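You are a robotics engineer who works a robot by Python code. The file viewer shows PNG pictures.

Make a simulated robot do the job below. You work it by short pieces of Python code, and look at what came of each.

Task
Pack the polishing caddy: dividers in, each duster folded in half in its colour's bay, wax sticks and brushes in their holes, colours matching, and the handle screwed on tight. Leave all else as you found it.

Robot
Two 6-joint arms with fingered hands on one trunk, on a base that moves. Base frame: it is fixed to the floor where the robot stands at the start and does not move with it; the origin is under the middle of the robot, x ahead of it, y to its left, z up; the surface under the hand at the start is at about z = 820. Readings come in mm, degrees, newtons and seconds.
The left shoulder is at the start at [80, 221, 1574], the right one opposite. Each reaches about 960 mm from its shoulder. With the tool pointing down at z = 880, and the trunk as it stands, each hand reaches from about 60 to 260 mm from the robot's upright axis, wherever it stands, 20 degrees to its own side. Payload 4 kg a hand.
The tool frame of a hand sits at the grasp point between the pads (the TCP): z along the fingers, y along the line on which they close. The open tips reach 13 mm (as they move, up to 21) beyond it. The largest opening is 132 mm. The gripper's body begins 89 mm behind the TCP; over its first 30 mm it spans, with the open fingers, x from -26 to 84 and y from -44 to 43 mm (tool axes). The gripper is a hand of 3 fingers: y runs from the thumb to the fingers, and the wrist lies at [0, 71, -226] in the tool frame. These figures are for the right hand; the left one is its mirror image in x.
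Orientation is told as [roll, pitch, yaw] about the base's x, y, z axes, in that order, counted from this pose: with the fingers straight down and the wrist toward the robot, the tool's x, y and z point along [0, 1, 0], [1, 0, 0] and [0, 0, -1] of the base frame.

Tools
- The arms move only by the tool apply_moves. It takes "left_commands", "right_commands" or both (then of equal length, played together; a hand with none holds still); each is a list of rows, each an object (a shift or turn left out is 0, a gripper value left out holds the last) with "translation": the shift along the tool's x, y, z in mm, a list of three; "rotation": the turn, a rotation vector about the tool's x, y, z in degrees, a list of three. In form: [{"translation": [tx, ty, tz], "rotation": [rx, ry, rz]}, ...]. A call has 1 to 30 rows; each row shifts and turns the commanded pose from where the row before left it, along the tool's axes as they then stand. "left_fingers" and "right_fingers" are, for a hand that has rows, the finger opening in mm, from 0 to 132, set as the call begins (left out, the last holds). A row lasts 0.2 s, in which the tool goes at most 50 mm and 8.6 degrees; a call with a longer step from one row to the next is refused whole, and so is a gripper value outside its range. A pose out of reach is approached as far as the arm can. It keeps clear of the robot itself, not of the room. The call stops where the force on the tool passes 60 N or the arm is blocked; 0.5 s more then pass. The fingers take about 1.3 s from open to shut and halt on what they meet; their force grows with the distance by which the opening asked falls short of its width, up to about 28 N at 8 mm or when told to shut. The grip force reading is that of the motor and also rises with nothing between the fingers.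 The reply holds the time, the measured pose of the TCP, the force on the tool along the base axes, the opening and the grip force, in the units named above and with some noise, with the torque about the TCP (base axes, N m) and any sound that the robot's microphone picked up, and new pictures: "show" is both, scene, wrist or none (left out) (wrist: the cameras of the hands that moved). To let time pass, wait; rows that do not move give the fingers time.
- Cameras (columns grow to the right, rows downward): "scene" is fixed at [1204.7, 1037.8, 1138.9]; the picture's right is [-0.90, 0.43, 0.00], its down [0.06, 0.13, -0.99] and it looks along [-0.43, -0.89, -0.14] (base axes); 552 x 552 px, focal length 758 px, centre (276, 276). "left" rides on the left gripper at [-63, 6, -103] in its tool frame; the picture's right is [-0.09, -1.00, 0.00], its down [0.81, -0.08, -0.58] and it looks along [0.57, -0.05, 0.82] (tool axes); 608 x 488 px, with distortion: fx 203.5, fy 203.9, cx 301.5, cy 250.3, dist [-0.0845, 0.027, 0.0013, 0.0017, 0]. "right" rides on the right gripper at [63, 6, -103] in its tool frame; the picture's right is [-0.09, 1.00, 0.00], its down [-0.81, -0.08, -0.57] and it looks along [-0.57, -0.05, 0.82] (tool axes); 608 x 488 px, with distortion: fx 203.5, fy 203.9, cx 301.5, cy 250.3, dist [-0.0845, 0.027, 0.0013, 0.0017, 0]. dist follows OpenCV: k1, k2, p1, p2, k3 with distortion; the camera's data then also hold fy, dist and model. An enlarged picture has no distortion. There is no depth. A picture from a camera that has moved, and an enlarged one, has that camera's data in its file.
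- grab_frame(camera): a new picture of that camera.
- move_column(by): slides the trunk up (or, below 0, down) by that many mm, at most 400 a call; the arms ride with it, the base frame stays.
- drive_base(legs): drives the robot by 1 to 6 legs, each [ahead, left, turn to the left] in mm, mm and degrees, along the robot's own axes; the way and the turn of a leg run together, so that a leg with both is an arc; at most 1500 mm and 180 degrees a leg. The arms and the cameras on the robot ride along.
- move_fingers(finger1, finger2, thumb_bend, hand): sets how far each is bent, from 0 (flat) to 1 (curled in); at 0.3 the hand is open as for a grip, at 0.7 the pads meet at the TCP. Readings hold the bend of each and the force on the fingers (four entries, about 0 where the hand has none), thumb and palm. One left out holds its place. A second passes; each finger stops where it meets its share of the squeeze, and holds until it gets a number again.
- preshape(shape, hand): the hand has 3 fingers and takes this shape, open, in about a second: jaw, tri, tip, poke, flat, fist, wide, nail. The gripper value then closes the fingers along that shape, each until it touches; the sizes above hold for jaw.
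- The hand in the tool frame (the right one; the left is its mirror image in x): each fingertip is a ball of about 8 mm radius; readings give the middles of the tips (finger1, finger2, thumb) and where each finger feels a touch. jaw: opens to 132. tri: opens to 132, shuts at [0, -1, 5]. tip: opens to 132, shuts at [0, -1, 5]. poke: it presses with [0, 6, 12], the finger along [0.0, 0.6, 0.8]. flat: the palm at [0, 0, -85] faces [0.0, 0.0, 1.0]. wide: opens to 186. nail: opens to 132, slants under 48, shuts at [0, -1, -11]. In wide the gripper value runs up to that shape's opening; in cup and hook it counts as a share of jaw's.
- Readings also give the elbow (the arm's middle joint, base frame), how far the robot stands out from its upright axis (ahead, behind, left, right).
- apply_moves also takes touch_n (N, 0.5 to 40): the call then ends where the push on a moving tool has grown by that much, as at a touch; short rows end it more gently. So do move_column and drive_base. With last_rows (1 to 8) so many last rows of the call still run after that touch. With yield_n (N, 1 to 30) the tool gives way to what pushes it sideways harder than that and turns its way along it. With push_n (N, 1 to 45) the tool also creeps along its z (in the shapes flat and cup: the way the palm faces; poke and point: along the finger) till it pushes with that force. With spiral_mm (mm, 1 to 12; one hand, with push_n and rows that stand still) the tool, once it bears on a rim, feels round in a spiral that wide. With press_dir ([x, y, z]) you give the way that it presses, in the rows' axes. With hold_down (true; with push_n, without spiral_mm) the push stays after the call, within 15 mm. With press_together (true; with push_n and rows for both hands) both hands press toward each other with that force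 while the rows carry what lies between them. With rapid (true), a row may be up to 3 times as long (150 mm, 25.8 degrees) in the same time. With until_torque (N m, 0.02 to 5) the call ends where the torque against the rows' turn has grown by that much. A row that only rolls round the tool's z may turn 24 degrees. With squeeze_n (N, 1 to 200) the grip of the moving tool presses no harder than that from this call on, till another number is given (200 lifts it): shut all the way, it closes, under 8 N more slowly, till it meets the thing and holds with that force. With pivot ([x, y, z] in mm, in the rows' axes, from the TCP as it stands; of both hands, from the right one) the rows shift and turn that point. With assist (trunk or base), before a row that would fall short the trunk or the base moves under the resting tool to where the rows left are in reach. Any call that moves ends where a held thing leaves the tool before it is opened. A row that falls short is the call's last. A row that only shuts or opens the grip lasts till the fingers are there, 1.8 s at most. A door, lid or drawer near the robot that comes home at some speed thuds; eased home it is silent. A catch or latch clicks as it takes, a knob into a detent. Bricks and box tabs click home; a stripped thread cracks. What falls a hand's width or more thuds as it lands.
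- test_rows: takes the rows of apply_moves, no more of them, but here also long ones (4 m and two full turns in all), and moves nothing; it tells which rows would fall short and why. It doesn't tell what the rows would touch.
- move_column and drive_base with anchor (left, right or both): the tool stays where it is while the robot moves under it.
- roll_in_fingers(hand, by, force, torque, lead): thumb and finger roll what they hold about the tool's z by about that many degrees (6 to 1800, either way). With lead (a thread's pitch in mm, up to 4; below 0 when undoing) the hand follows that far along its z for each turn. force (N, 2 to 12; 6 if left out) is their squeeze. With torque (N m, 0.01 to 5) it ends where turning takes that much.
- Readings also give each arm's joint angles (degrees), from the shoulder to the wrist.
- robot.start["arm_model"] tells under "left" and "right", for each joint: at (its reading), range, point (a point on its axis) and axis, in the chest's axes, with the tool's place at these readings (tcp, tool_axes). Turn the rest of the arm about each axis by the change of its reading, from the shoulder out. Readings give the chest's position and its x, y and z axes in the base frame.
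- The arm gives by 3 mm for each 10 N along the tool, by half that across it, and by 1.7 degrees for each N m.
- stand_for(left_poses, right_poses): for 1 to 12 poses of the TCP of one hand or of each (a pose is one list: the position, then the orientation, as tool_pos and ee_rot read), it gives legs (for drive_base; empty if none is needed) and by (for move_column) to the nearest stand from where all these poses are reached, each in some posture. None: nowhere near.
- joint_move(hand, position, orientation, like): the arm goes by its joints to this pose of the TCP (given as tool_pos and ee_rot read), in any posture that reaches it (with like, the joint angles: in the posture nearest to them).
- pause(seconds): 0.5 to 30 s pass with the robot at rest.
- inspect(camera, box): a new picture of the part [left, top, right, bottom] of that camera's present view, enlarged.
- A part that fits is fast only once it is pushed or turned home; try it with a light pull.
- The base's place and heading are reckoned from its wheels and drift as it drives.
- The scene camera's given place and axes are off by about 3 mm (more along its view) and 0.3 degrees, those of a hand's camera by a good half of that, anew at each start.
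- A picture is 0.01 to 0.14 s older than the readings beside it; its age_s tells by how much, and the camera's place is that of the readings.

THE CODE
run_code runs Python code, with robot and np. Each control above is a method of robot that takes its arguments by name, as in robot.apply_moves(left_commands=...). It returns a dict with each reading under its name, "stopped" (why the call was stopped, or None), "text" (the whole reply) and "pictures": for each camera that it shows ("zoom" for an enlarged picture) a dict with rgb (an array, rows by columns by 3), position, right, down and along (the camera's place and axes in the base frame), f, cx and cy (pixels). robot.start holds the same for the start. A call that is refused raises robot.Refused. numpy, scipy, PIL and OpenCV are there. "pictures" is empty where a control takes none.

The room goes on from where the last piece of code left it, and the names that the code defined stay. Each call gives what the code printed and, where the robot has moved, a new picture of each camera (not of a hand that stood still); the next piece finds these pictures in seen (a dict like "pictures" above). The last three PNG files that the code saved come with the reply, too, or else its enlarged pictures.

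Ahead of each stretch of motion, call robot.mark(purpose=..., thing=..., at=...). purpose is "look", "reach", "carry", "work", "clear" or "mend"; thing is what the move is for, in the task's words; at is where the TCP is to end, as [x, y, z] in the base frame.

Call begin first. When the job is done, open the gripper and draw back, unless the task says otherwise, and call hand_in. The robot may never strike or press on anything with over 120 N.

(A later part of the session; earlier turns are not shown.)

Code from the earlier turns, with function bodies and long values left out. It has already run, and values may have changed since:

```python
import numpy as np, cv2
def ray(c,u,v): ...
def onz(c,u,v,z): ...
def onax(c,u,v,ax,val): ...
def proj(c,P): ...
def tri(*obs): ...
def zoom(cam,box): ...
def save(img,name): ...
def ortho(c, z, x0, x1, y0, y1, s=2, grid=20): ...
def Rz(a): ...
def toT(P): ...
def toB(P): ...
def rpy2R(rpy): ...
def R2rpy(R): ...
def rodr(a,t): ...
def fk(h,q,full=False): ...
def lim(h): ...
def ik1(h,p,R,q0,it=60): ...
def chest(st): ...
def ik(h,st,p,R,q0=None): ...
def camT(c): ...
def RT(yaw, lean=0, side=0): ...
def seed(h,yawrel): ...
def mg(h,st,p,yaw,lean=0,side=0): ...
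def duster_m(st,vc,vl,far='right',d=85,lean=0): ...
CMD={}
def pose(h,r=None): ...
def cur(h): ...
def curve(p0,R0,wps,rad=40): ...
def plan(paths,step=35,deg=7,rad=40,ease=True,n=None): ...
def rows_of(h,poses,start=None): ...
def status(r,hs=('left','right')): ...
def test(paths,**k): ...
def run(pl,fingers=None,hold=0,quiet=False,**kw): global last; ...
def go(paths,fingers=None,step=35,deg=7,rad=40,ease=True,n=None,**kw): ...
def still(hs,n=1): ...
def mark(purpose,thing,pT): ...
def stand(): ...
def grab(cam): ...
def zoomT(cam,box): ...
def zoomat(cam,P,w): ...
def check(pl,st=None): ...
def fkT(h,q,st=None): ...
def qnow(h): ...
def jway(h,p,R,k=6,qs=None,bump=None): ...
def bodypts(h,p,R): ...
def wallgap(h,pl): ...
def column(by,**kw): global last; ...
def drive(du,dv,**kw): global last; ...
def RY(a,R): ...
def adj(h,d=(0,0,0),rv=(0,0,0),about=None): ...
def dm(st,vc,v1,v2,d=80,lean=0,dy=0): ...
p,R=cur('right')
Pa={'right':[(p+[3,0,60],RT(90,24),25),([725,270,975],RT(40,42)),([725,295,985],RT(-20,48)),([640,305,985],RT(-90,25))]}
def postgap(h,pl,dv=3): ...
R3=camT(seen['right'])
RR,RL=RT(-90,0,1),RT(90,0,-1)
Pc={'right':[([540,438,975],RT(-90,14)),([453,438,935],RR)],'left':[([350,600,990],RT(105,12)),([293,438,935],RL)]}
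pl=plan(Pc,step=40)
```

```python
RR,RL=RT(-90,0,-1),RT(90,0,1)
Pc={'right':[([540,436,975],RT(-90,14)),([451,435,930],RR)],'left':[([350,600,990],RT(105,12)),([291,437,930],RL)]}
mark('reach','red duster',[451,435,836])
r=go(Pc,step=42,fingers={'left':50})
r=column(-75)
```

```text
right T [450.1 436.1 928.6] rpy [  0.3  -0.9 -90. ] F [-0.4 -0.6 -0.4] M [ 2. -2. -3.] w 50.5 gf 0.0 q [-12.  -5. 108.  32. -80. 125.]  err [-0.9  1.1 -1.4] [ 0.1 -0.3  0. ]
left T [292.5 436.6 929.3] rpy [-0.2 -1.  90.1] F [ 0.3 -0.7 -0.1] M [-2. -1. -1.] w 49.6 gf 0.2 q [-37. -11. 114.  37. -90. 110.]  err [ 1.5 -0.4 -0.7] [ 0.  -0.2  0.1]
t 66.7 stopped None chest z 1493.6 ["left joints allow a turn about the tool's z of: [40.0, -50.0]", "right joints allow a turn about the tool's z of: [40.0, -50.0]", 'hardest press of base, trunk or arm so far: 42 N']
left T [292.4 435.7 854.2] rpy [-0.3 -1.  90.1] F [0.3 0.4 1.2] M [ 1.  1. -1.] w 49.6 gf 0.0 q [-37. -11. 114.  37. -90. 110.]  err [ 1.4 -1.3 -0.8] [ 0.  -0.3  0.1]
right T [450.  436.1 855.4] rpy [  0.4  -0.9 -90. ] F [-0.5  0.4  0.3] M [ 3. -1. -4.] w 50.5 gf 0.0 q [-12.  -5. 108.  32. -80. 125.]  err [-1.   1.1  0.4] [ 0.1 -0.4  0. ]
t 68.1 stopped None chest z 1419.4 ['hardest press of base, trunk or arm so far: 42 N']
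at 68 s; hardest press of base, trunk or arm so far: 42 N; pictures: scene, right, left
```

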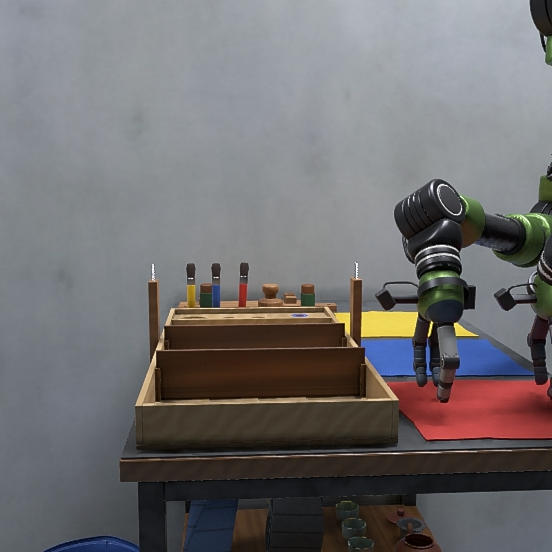

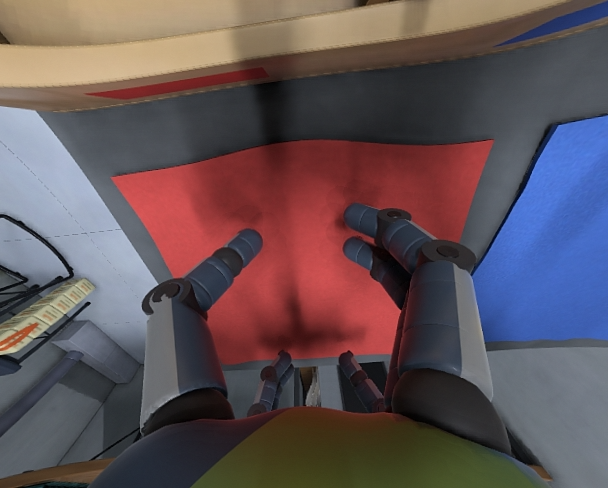

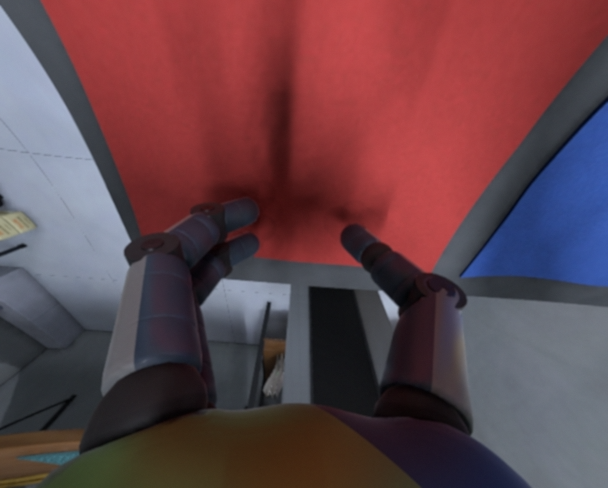

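```python
Rc_,Lc_=camT(seen['right']),camT(seen['left'])
print('far corners',onz(Rc_,112,178,823),onz(Rc_,493,140,823))
print('near corners',onz(Lc_,440,273,823),'edges',onz(Lc_,112,160,823),onz(Lc_,510,150,823))
pl={h:[(cur(h)[0]+[0,0,-d],cur(h)[1]) for d in (5,10,14)] for h in('right','left')}
r=run(pl,quiet=True)
r=run(still(['right','left'],5),push_n=4)
for h in('right','left'):print(r[h+'_finger forces'])
```

```text
far corners [493.3 560.2 823. ] [491.6 311.6 823. ]
near corners [250.4 308.6 823. ] edges [320.3 565.7 823. ] [351.  312.9 823. ]
right T [450.  435.4 836.1] rpy [  0.4  -0.7 -90. ] F [-0.4 -0.6  6.8] M [13. -0.  1.] w 50.0 gf 0.0 q [-12.  -5. 105.  32. -77. 123.] 
left T [291.6 436.9 835.9] rpy [-0.2 -0.8 90.2] F [-0.5  0.9  5.9] M [-10.   3.   6.] w 50.2 gf 0.1 q [-37. -11. 111.  38. -88. 108.] 
t 70.6 stopped None chest z 1417.9 ["left joints allow a turn about the tool's z of: [40.0, -50.0]", "right joints allow a turn about the tool's z of: [40.0, -60.0]", 'hardest press of base, trunk or arm so far: 42 N']
[0.1, 0.0, 0.0, 0.0, 0.0, 0.1]
[0.0, 0.1, 0.0, 0.0, 0.0, 0.0]
at 71 s; hardest press of base, trunk or arm so far: 42 N; pictures: scene, right, left
```

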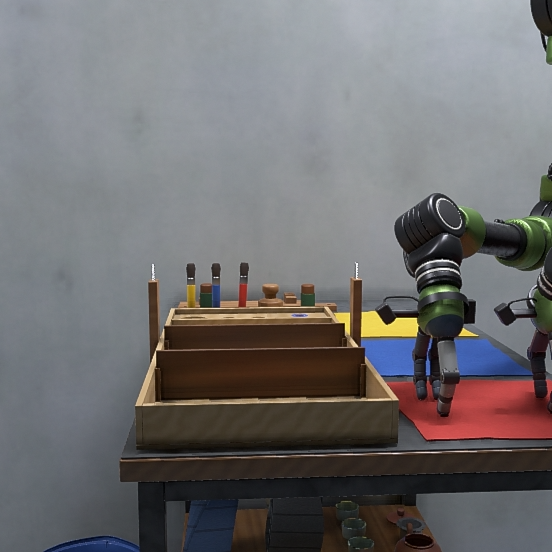

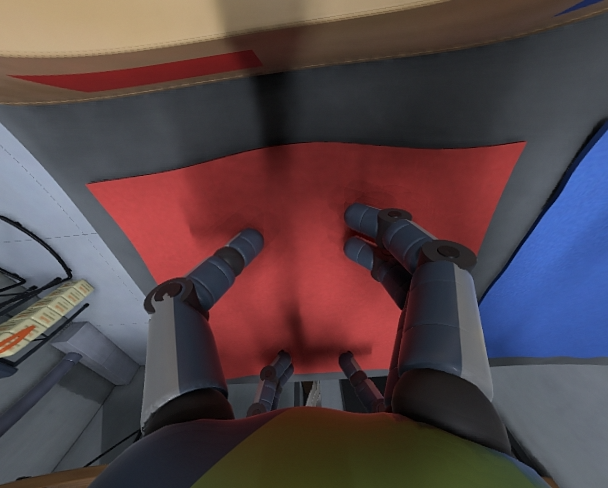

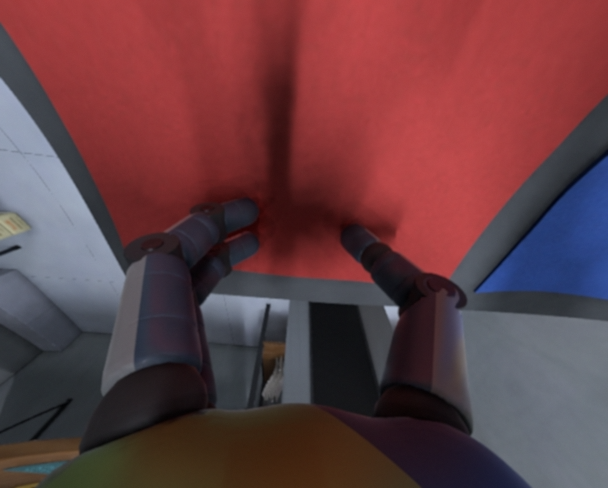

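```python
mark('work','red duster',[451,435,836])
pl={'right':[adj('right',rv=(0.35,0,0))]*7,'left':[adj('left',rv=(-0.35,0,0))]*7}
r=run(pl,fingers={'right':0,'left':0},push_n=5)
for h in('right','left'):print(r[h+'_finger forces'],r[h+'_fingertips'])
```

```text
right T [450.  435.5 835.9] rpy [  0.4  -0.6 -90.1] F [-0.1 -0.2  0.2] M [-0.  1.  1.] w 31.9 gf 28.0 q [-12.  -5. 105.  32. -77. 123.] 
left T [292.4 437.  836.2] rpy [-0.3 -0.7 90.2] F [-1.3  2.5  5.5] M [ 7. -1.  1.] w 26.5 gf 0.1 q [-37. -12. 111.  38. -88. 108.] 
t 72.7 stopped None chest z 1417.7 ["left joints allow a turn about the tool's z of: [40.0, -50.0]", "right joints allow a turn about the tool's z of: [40.0, -60.0]", 'hardest press of base, trunk or arm so far: 42 N']
[0.0, 0.0, 0.0, 0.0, 0.0, 0.0] [[12.0, 13.5, 3.6], [-12.4, 22.2, 4.1], [0.4, -26.7, 2.2]]
[0.1, 0.1, 0.0, 0.0, 0.0, 0.0] [[-11.5, 14.2, 6.4], [11.6, 12.7, 5.3], [0.5, -32.9, 3.9]]
at 73 s; hardest press of base, trunk or arm so far: 42 N; pictures: scene, right, left
```

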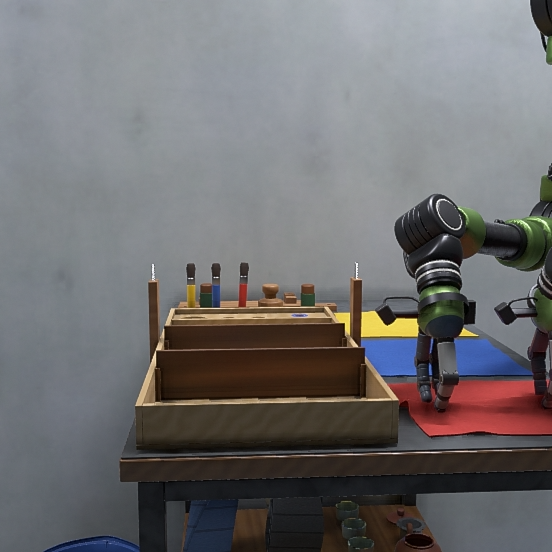

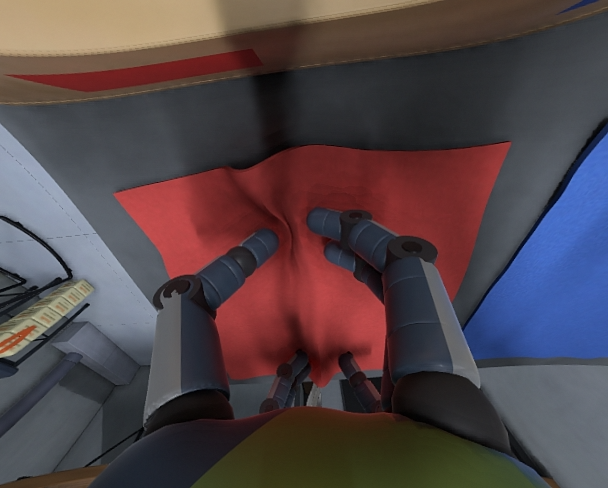

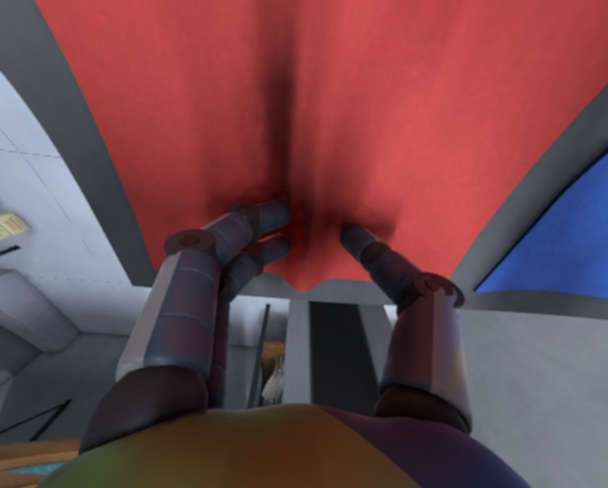

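```python
print(r['text'])
a=zoomT('right',[215,150,405,300]);b=zoomT('left',[215,160,405,310]);c=zoomT('scene',[400,330,552,450])
```

```text
time_s: 72.7
left_tool_pos: [433.2, 297.9, 836.2]
left_ee_rot: [-0.3, -0.7, 68.5]
left_ft_force: [-0.3, 2.8, 5.5]
left_mean force: [0.44, 0.79, 5.48]
left_moment: [0.06, -0.03, 0.01]
left_grip_width: 26.5
left_grip_force: 0.1
left_shape: jaw
left_bend: [0.66, 0.67, 0.56]
left_finger forces: [0.1, 0.1, 0.0, 0.0, 0.0, 0.0]
left_fingertips: [[-11.5, 14.2, 6.4], [11.6, 12.7, 5.3], [0.5, -32.9, 3.9]]
left_joint angles: [-37.0, -11.5, 0.0, 111.1, 37.6, -87.8, 107.5]
left_elbow: [177.1, 567.0, 1042.8]
right_tool_pos: [579.1, 238.3, 835.9]
right_ee_rot: [0.4, -0.6, -111.8]
right_ft_force: [-0.2, -0.1, 0.2]
right_mean force: [-0.59, -0.59, 5.2]
right_moment: [0.0, 0.01, 0.01]
right_grip_width: 31.9
right_grip_force: 28.0
right_shape: jaw
right_bend: [0.67, 0.61, 0.58]
right_finger forces: [0.0, 0.0, 0.0, 0.0, 0.0, 0.0]
right_fingertips: [[12.0, 13.5, 3.6], [-12.4, 22.2, 4.1], [0.4, -26.7, 2.2]]
right_joint angles: [-11.8, -5.2, 0.0, 105.0, 32.4, -77.1, 122.9]
right_elbow: [215.8, 102.5, 1039.3]
left joints allow a turn about the tool's z of: [40.0, -50.0]
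right joints allow a turn about the tool's z of: [40.0, -60.0]
trunk travel left (down, up): [-671.0, 169.0]
robot x, y, heading: [136.1, 321.6, 0.4]
stands out: [531.0, 290.0, 321.0, 305.0]
chest position: [133.1, 322.7, 1417.7]
chest axes: [[1.0, 0.0065, -0.0008], [-0.0065, 1.0, -0.0002], [0.0008, 0.0002, 1.0]]
hardest press of base, trunk or arm so far: 42 N
at 73 s; hardest press of base, trunk or arm so far: 42 N; pictures: 146_zoom.png, 147_zoom.png, 148_zoom.png
```

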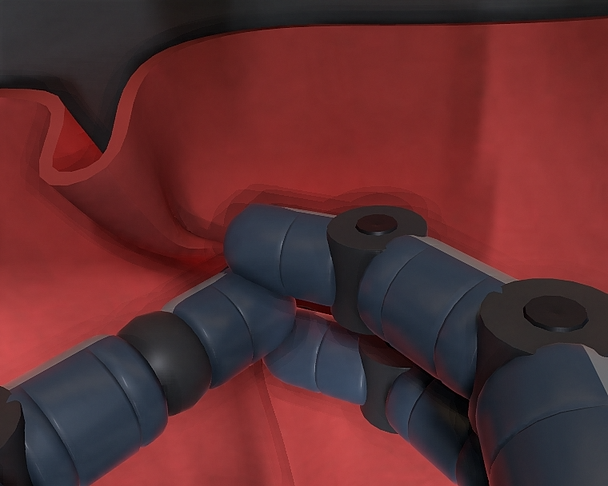

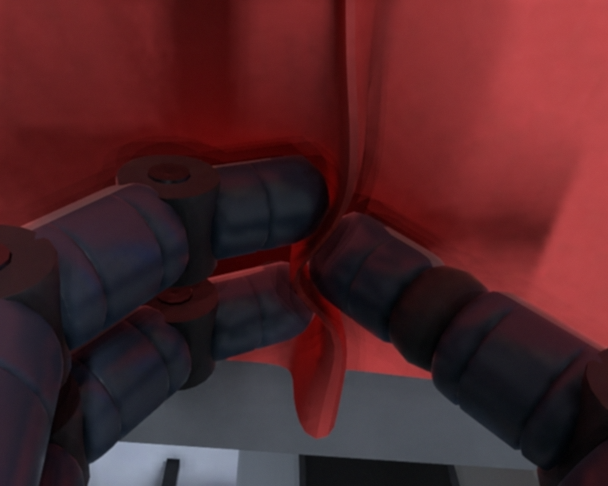

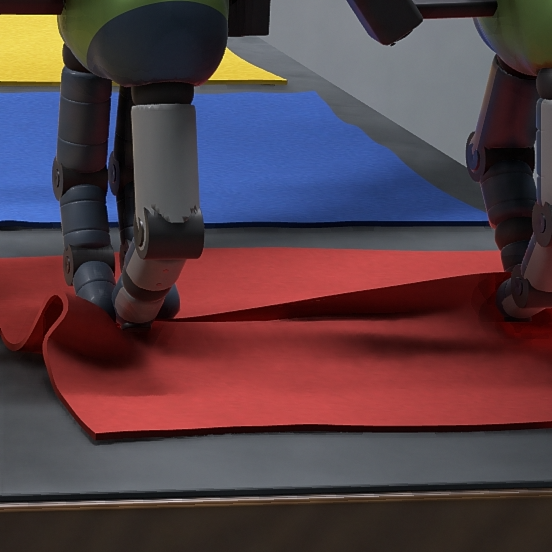

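```python
last=r=robot.pause(seconds=0.5);status(r)
for h in('right','left'):print(r[h+'_finger forces'],r[h+'_fingertips'],r[h+'_bend'])
a=grab('right');b=grab('left');c=zoomT('scene',[395,360,487,452])
save(np.hstack([ortho(a,824,230,520,300,580,2,20),ortho(b,824,230,520,300,580,2,20)]),'a.png');save(c['rgb'],'b.png')
```

```text
left T [291.1 436.6 834.7] rpy [-0.2 -0.7 90.2] F [0.7 0.6 1.3] M [-1.  2. -1.] w 10.7 gf 27.6 q [-37. -12. 111.  38. -88. 108.] 
right T [450.4 436.9 836.2] rpy [  0.5  -0.6 -90. ] F [0.9 0.4 6.5] M [3. 0. 0.] w 6.7 gf 28.6 q [-12.  -5. 105.  33. -77. 123.] 
t 73.8 stopped None chest z 1418.5 ['hardest press of base, trunk or arm so far: 42 N']
[0.0, 0.0, 0.1, 0.0, 0.1, 0.0] [[11.7, -2.6, 2.2], [-11.9, 2.3, 1.5], [-0.1, -5.8, -1.2]] [0.75, 0.74, 0.67]
[0.1, 0.1, 0.0, 0.0, 0.0, 0.0] [[-12.0, -2.4, 0.8], [12.5, -2.7, 2.0], [0.0, -15.8, 1.6]] [0.75, 0.75, 0.62]
at 74 s; hardest press of base, trunk or arm so far: 42 N; pictures: scene, right, left, a.png, b.png
```

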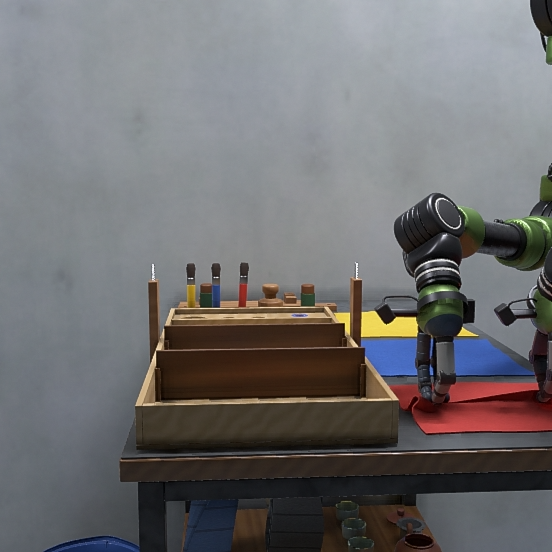

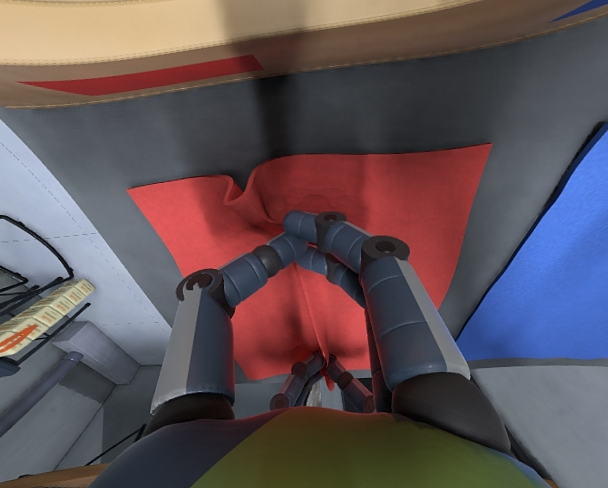

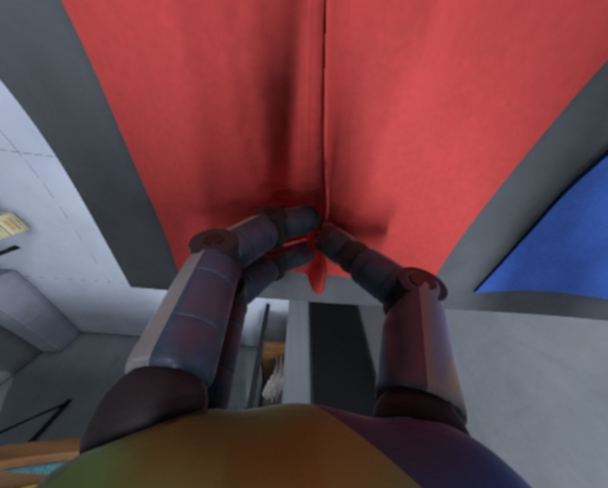

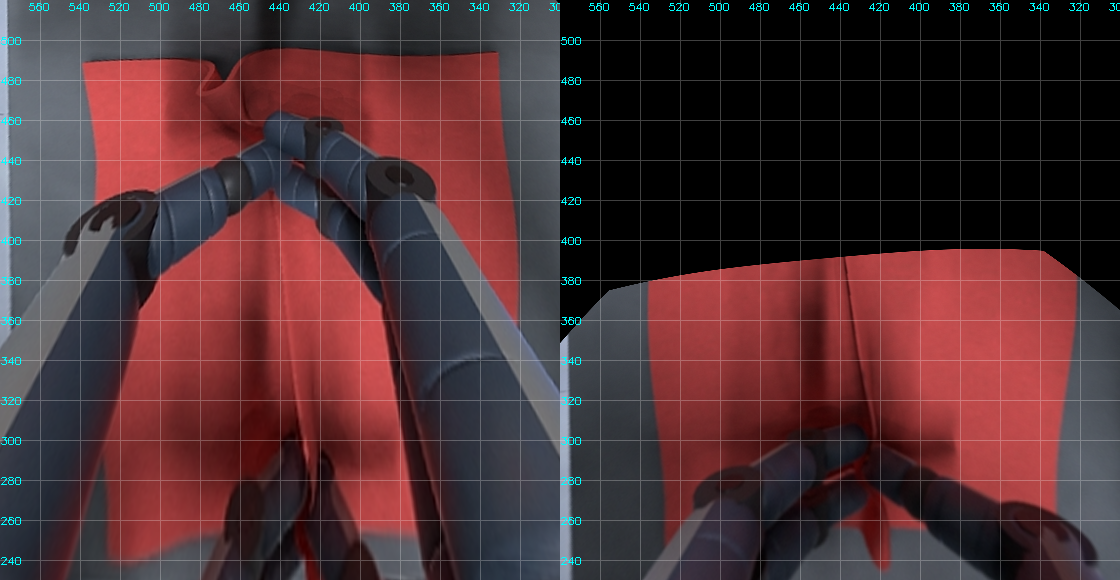

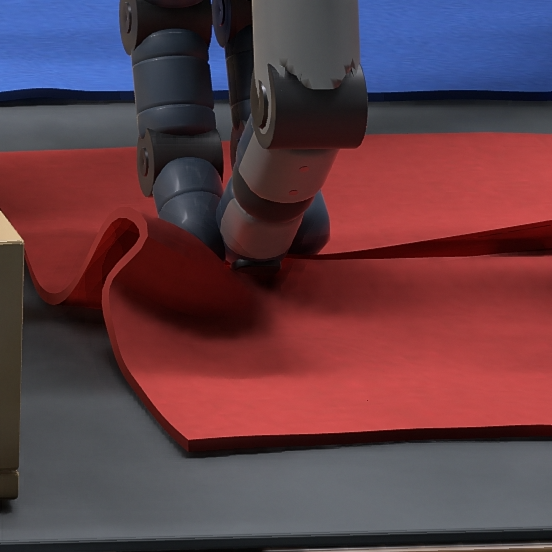

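```python
CMD.clear()
mark('carry','red duster',[451,436,862])
pl={h:[(cur(h)[0]+[0,0,d],cur(h)[1]) for d in (4,11,18,25)] for h in('right','left')}
r=run(pl)
for h in('right','left'):print(r[h+'_finger forces'],r[h+'_fingertips'],r[h+'_bend'])
a=zoomT('right',[215,150,405,300]);c=zoomT('scene',[400,330,552,450])
```

```text
right T [451.5 436.6 859.6] rpy [  0.3  -0.5 -89.9] F [-1.1  0.1 -0.3] M [2. 2. 2.] w 1.8 gf 28.5 q [-12.  -5. 109.  32. -80. 125.]  err [ 1.1 -0.3 -1.6] [0.1 0.2 0.1]
left T [291.  438.9 859.6] rpy [-0.2 -0.7 90.2] F [ 0.9 -0.7  0.3] M [-0.  1.  7.] w 8.0 gf 27.6 q [-37. -11. 115.  38. -91. 110.]  err [-0.1  2.3 -0.1] [0. 0. 0.]
t 75.5 stopped None chest z 1418.4 ["left joints allow a turn about the tool's z of: [30.0, -50.0]", "right joints allow a turn about the tool's z of: [40.0, -50.0]", 'hardest press of base, trunk or arm so far: 42 N']
[0.1, 0.1, 0.1, 0.0, 0.0, 0.1] [[12.0, -4.2, 2.5], [-12.2, -0.9, 0.4], [0.0, -4.6, -1.2]] [0.75, 0.74, 0.68]
[0.0, 0.1, 0.1, 0.0, 0.0, 0.0] [[-11.9, -3.0, 2.3], [12.3, -3.4, 1.9], [0.1, -16.4, 1.1]] [0.75, 0.75, 0.63]
at 76 s; hardest press of base, trunk or arm so far: 42 N; pictures: scene, right, left, 155_zoom.png, 156_zoom.png
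```

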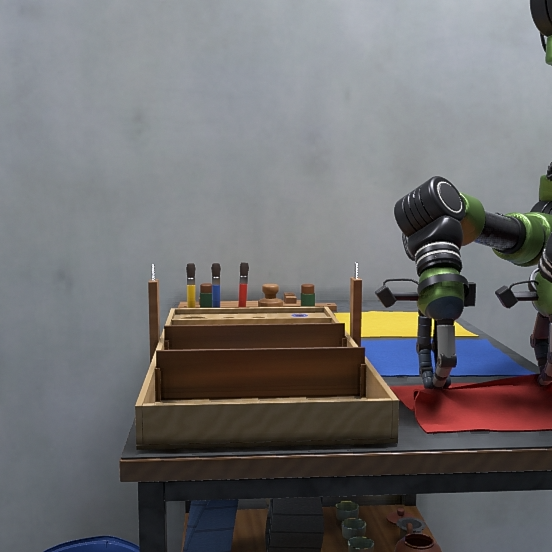

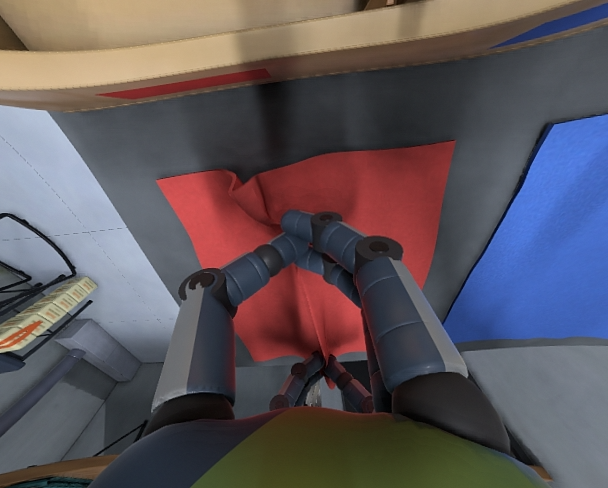

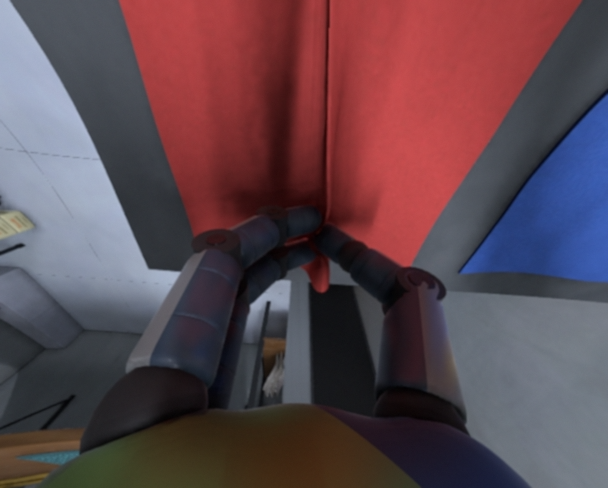

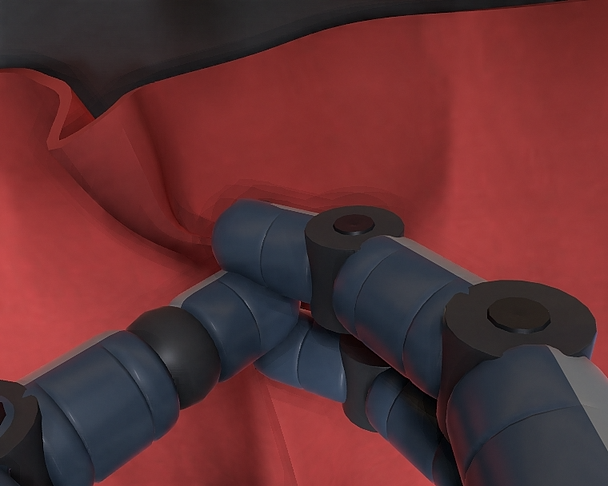

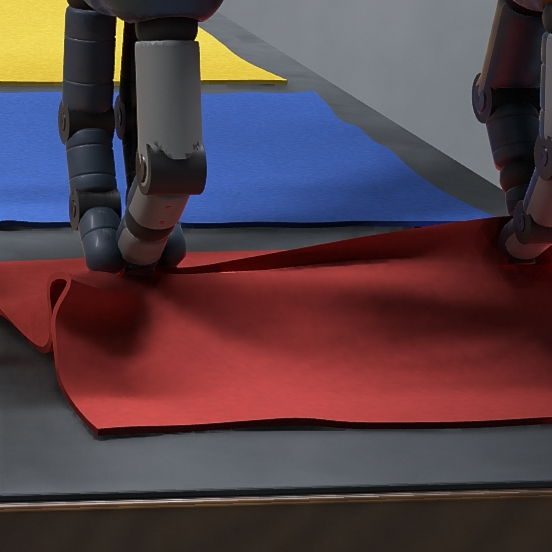

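```python
a=grab('right');b=grab('left')
save(np.hstack([ortho(a,823,230,520,300,580,2,20),ortho(b,823,230,520,300,580,2,20)]),'a.png')
c=zoomT('left',[255,180,385,300]);save(c['rgb'],'b.png')
c=zoomT('right',[260,300,380,400]);save(c['rgb'],'c.png')
```

```text
at 76 s; hardest press of base, trunk or arm so far: 42 N; pictures: a.png, b.png, c.png
```

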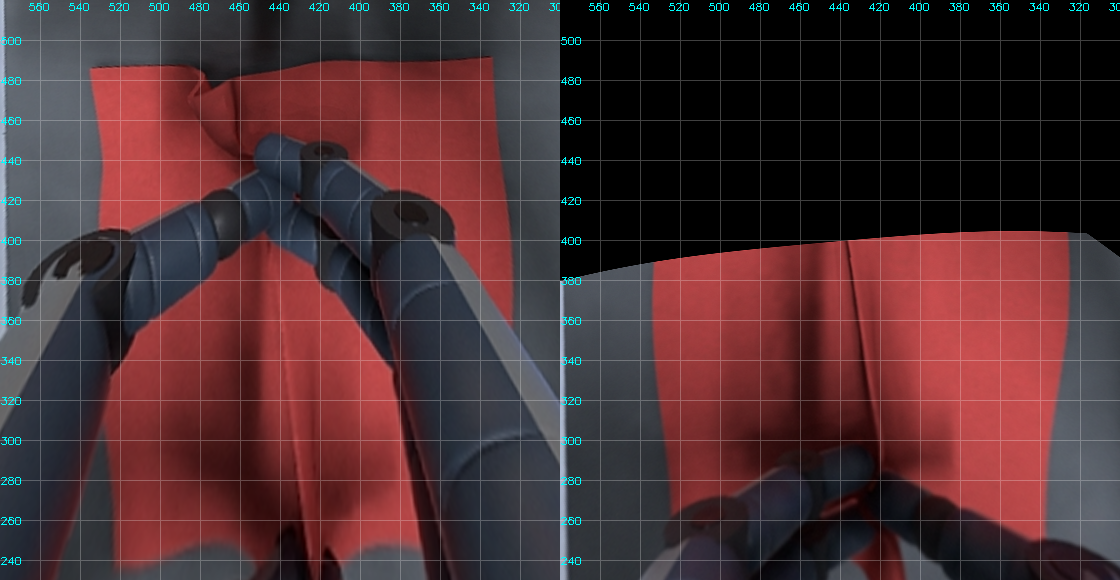

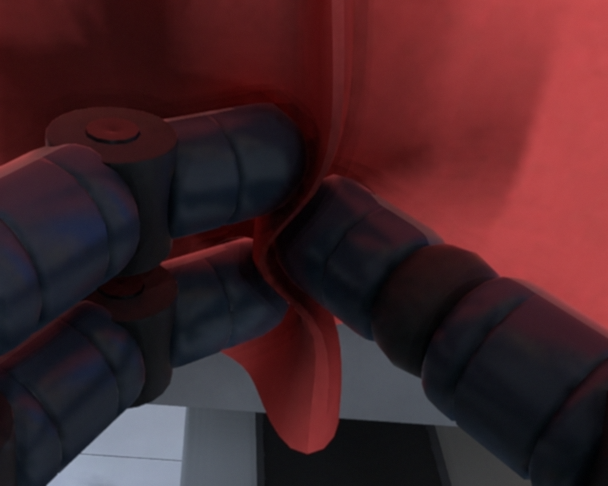

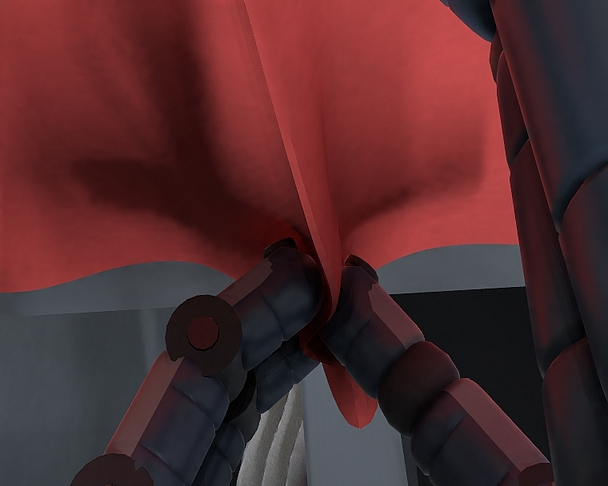

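```python
mark('mend','red duster',[451,432,838])
r=run(still(['right'],5),fingers={'right':56})
a=grab('right')
save(ortho(a,823,230,520,300,580,2,20),'a.png')
c=zoomT('scene',[400,330,552,450]);save(c['rgb'],'b.png')
```

```text
right T [451.7 436.6 859.5] rpy [  0.5  -0.6 -89.9] F [-0.4  0.4  0.6] M [-3. -1.  1.] w 55.5 gf 0.0 q [-12.  -5. 109.  32. -80. 125.]  err [ 1.3 -0.2 -1.7] [-0.  -0.   0.1]
t 77.5 stopped None chest z 1418.4 ["right joints allow a turn about the tool's z of: [40.0, -50.0]", 'hardest press of base, trunk or arm so far: 42 N']
at 78 s; hardest press of base, trunk or arm so far: 42 N; pictures: scene, right, a.png, b.png
```

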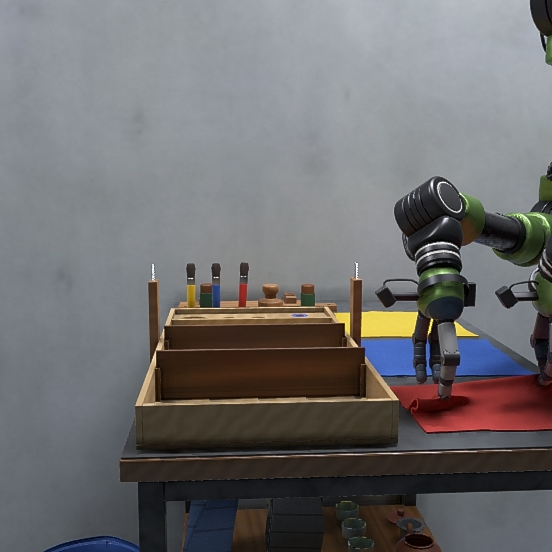

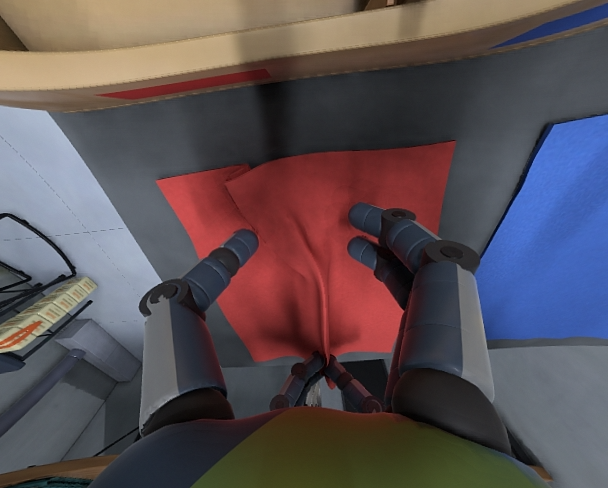

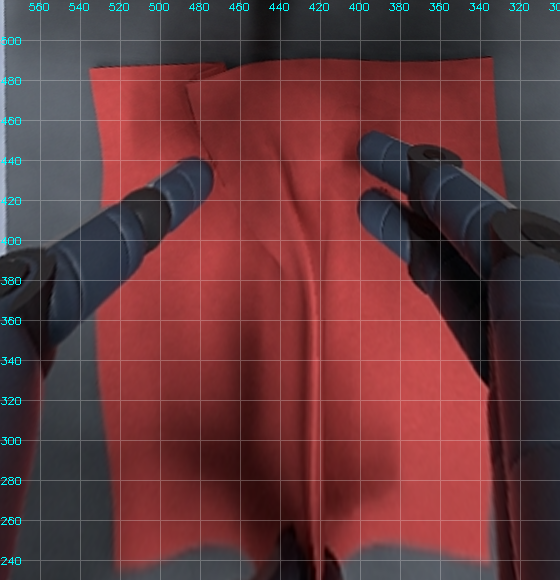

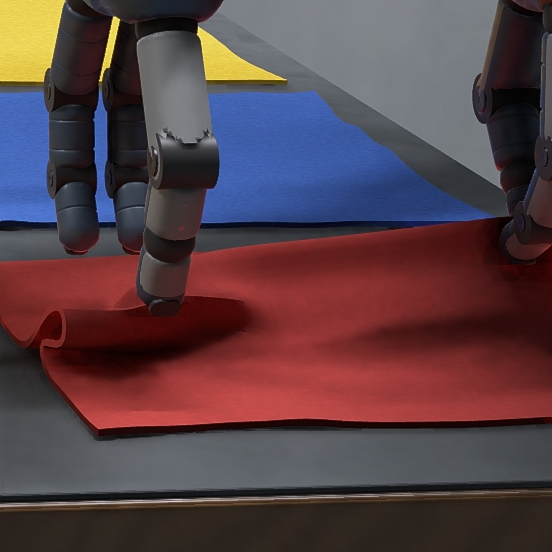

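```python
CMD.pop('right',None)
r=go({'right':[([451,452,853],RR),([451,455,840],RR)]},fingers={'right':70},step=8,ease=False,quiet=True)
r=run(still(['right'],4),push_n=4,quiet=True)
r=run(still(['right'],7),fingers={'right':108},push_n=4)
print(r['right_fingertips'])
a=grab('right')
save(ortho(a,823,230,520,280,580,2,20),'a.png')
c=zoomT('scene',[400,330,552,450]);save(c['rgb'],'b.png')
```

```text
right T [451.5 453.5 835.3] rpy [ -0.2  -0.9 -90. ] F [0.7 1.3 2.8] M [ 9. -3. -1.] w 71.1 gf 1.0 q [-14.  -3. 103.  32. -77. 125.] 
t 82.6 stopped None chest z 1418.4 ["right joints allow a turn about the tool's z of: [40.0, -60.0]", 'hardest press of base, trunk or arm so far: 42 N']
[[12.4, 41.1, 4.5], [-11.6, 44.3, 5.2], [-0.1, -45.9, 3.6]]
at 83 s; hardest press of base, trunk or arm so far: 42 N; pictures: scene, right, a.png, b.png
```

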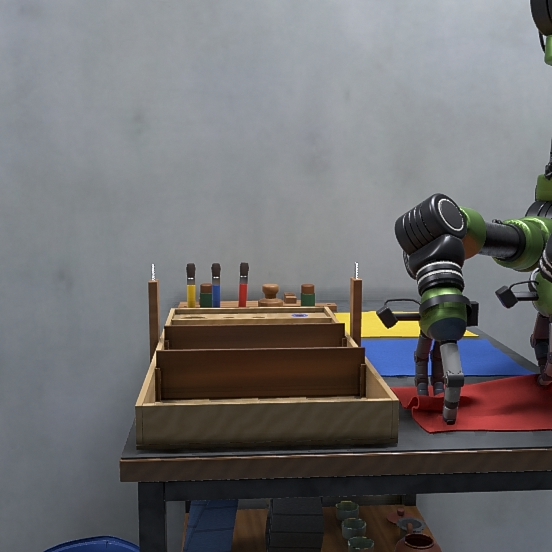

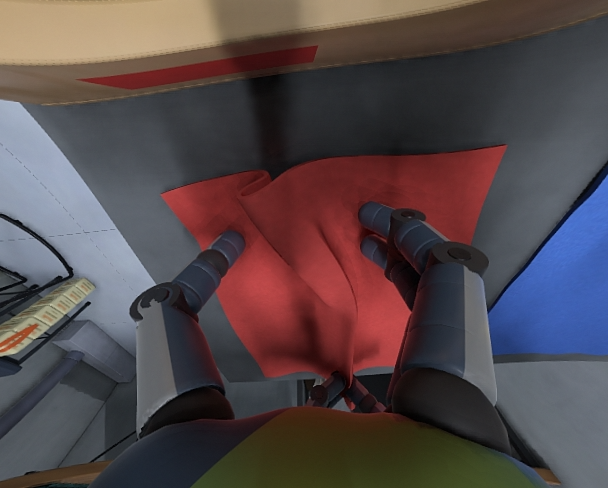

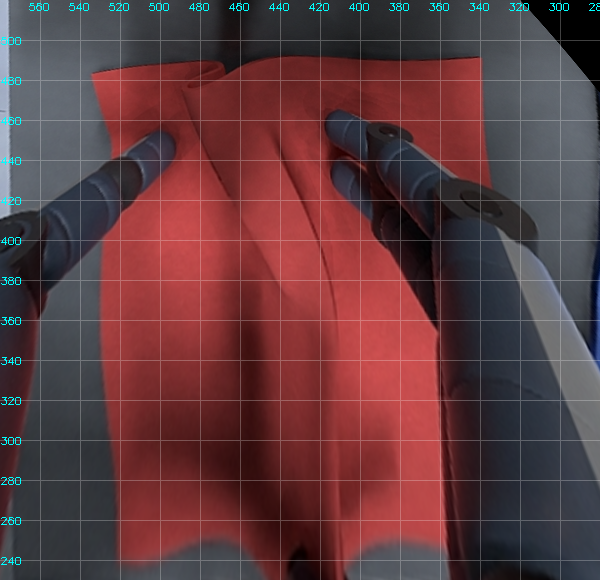

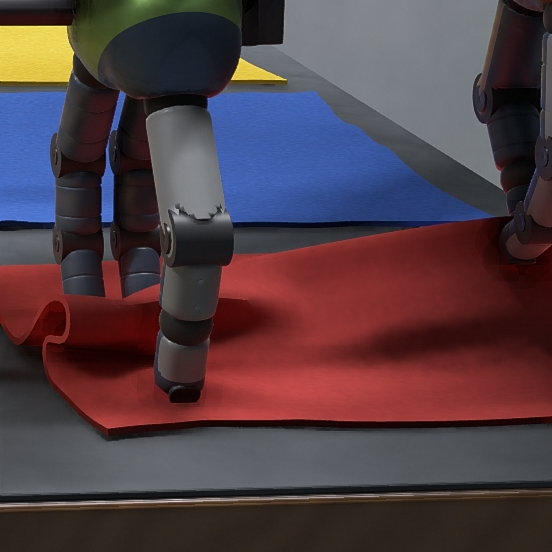

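```python
CMD.clear()
p,R=cur('right');tip=p+R@[0,43,5]
ps=[adj('right',rv=(a,0,0),about=tip) for a in (4,8,12)]
ps+=[(ps[-1][0]+[0,-d,0],ps[-1][1]) for d in (5,12,20,28,35,40)]
r=run({'right':ps},fingers={'right':74},push_n=3)
print(r['right_fingertips'])
a=grab('right')
save(ortho(a,823,230,520,260,580,2,20),'a.png')
c=zoomT('scene',[400,330,552,450]);save(c['rgb'],'b.png')
```

```text
right T [452.6 415.9 843.7] rpy [ -0.1  10.6 -89.9] F [-0.8  8.6 11.3] M [-24.   1.  -3.] w 71.4 gf 0.1 q [ -2. -10. 107.  47. -77. 112.] 
t 85.1 stopped None chest z 1418.6 ["right joints allow a turn about the tool's z of: [50.0, -60.0]", 'hardest press of base, trunk or arm so far: 42 N']
[[11.8, 42.8, 5.2], [-11.7, 43.8, 5.2], [-0.1, -45.9, 3.6]]
at 85 s; hardest press of base, trunk or arm so far: 42 N; pictures: scene, right, a.png, b.png
```

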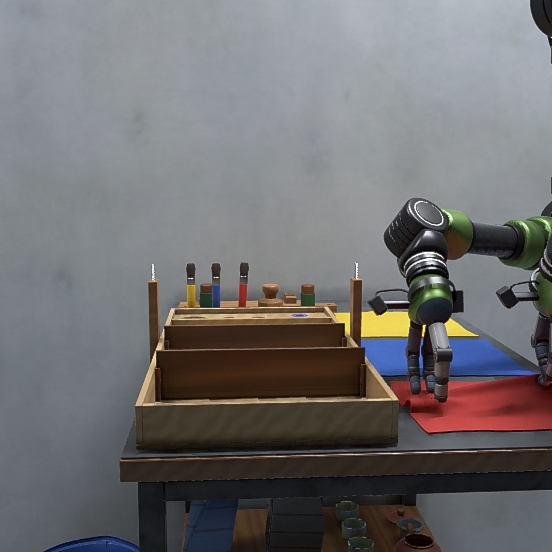

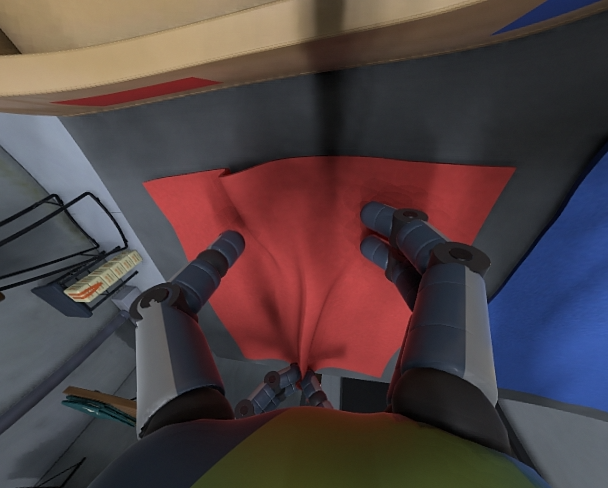

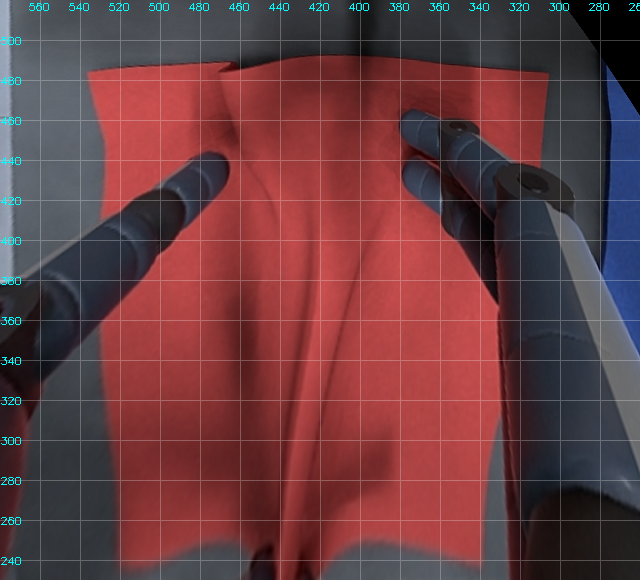

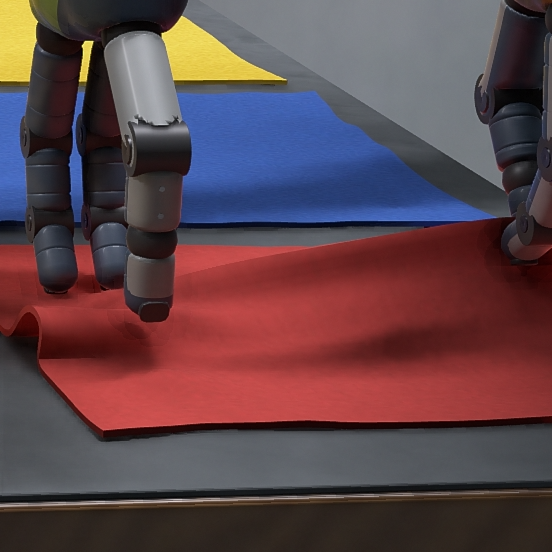

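```python
CMD.clear()
p,R=cur('right')
ps=[(p+[0,-d,1],R) for d in (5,11,17,21)]
r=run({'right':ps},quiet=True)
r=go({'right':[(p+[0,-21,12],R,6),([451,408,852],RT(-90,0,-1.3))]},step=8,deg=4,ease=False,fingers={'right':54})
a=grab('right')
save(ortho(a,823,230,520,260,580,2,20),'a.png')
c=zoomT('scene',[380,330,532,450]);save(c['rgb'],'b.png')
```

```text
right T [450.1 404.1 847.2] rpy [ -0.1  -1.  -90.1] F [ 0.2 -0.   0.4] M [-2.  0. -2.] w 53.2 gf 0.2 q [ -7.  -7. 109.  34. -82. 121.] 
t 88.2 stopped None chest z 1419.3 ["right joints allow a turn about the tool's z of: [40.0, -50.0]", 'hardest press of base, trunk or arm so far: 42 N']
at 88 s; hardest press of base, trunk or arm so far: 42 N; pictures: scene, right, a.png, b.png
```

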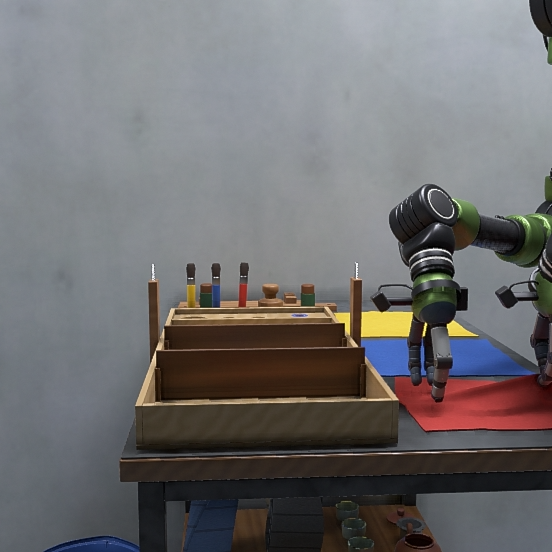

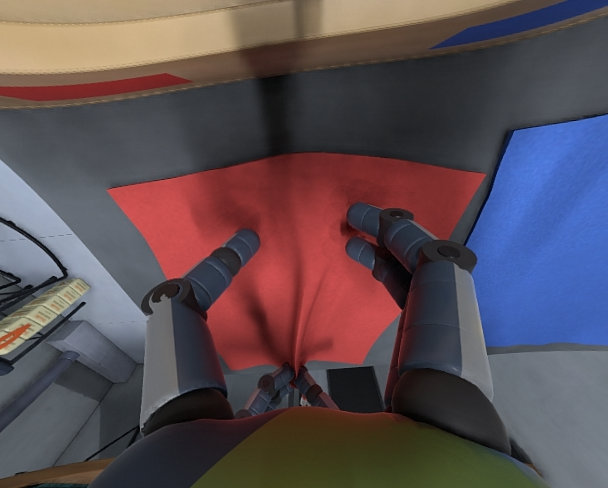

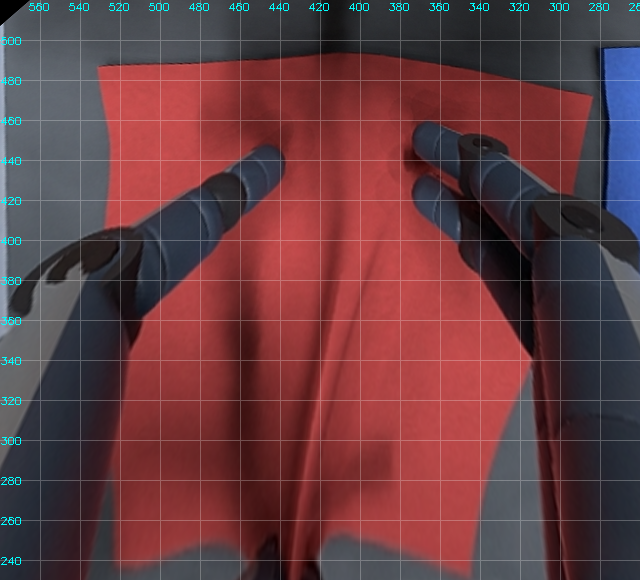

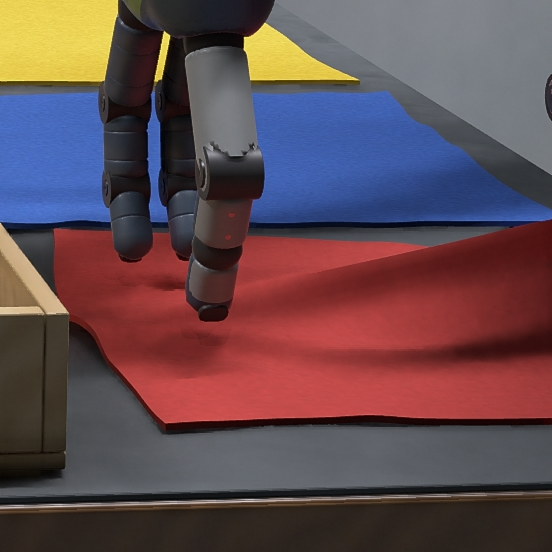

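```python
CMD.clear()
p,R=cur('right')
r=run({'right':[(p+[0,0,-d],R) for d in (4,8)]},quiet=True)
r=run(still(['right'],4),push_n=3)
for w in (40,26):
    r=run(still(['right'],4),fingers={'right':w},push_n=3);print(r['right_fingertips'])
a=zoomT('right',[215,150,405,300]);c=zoomT('scene',[380,330,532,450])
```

```text
right T [449.7 405.2 835.7] rpy [ -0.1  -0.9 -90.1] F [0.  0.2 3. ] M [ 2. -0.  0.] w 53.3 gf 0.1 q [ -7.  -8. 107.  34. -80. 120.] 
t 90.4 stopped None chest z 1419.4 ["right joints allow a turn about the tool's z of: [40.0, -50.0]", 'hardest press of base, trunk or arm so far: 42 N']
right T [450.2 403.  835.6] rpy [ -0.1  -0.9 -90.1] F [ 0.2 -0.   0. ] M [-1.  1.  2.] w 20.0 gf 2.8 q [ -7.  -8. 107.  34. -80. 120.] 
t 91.9 stopped None chest z 1419.3 ["right joints allow a turn about the tool's z of: [40.0, -50.0]", 'hardest press of base, trunk or arm so far: 42 N']
[[12.3, 14.1, 4.2], [-12.2, 15.1, 3.6], [-0.3, -13.9, 2.0]]
right T [448.1 405.  835.4] rpy [ -0.1  -0.9 -90.1] F [ 0.  -0.6  4. ] M [ 3.  1. -2.] w 26.2 gf 0.0 q [ -7.  -8. 107.  34. -80. 120.] 
t 93.2 stopped None chest z 1419.3 ["right joints allow a turn about the tool's z of: [40.0, -50.0]", 'hardest press of base, trunk or arm so far: 42 N']
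[[12.1, 21.4, 5.5], [-11.8, 21.1, 5.9], [0.0, -22.4, 3.2]]
at 93 s; hardest press of base, trunk or arm so far: 42 N; pictures: scene, right, 185_zoom.png, 186_zoom.png
```

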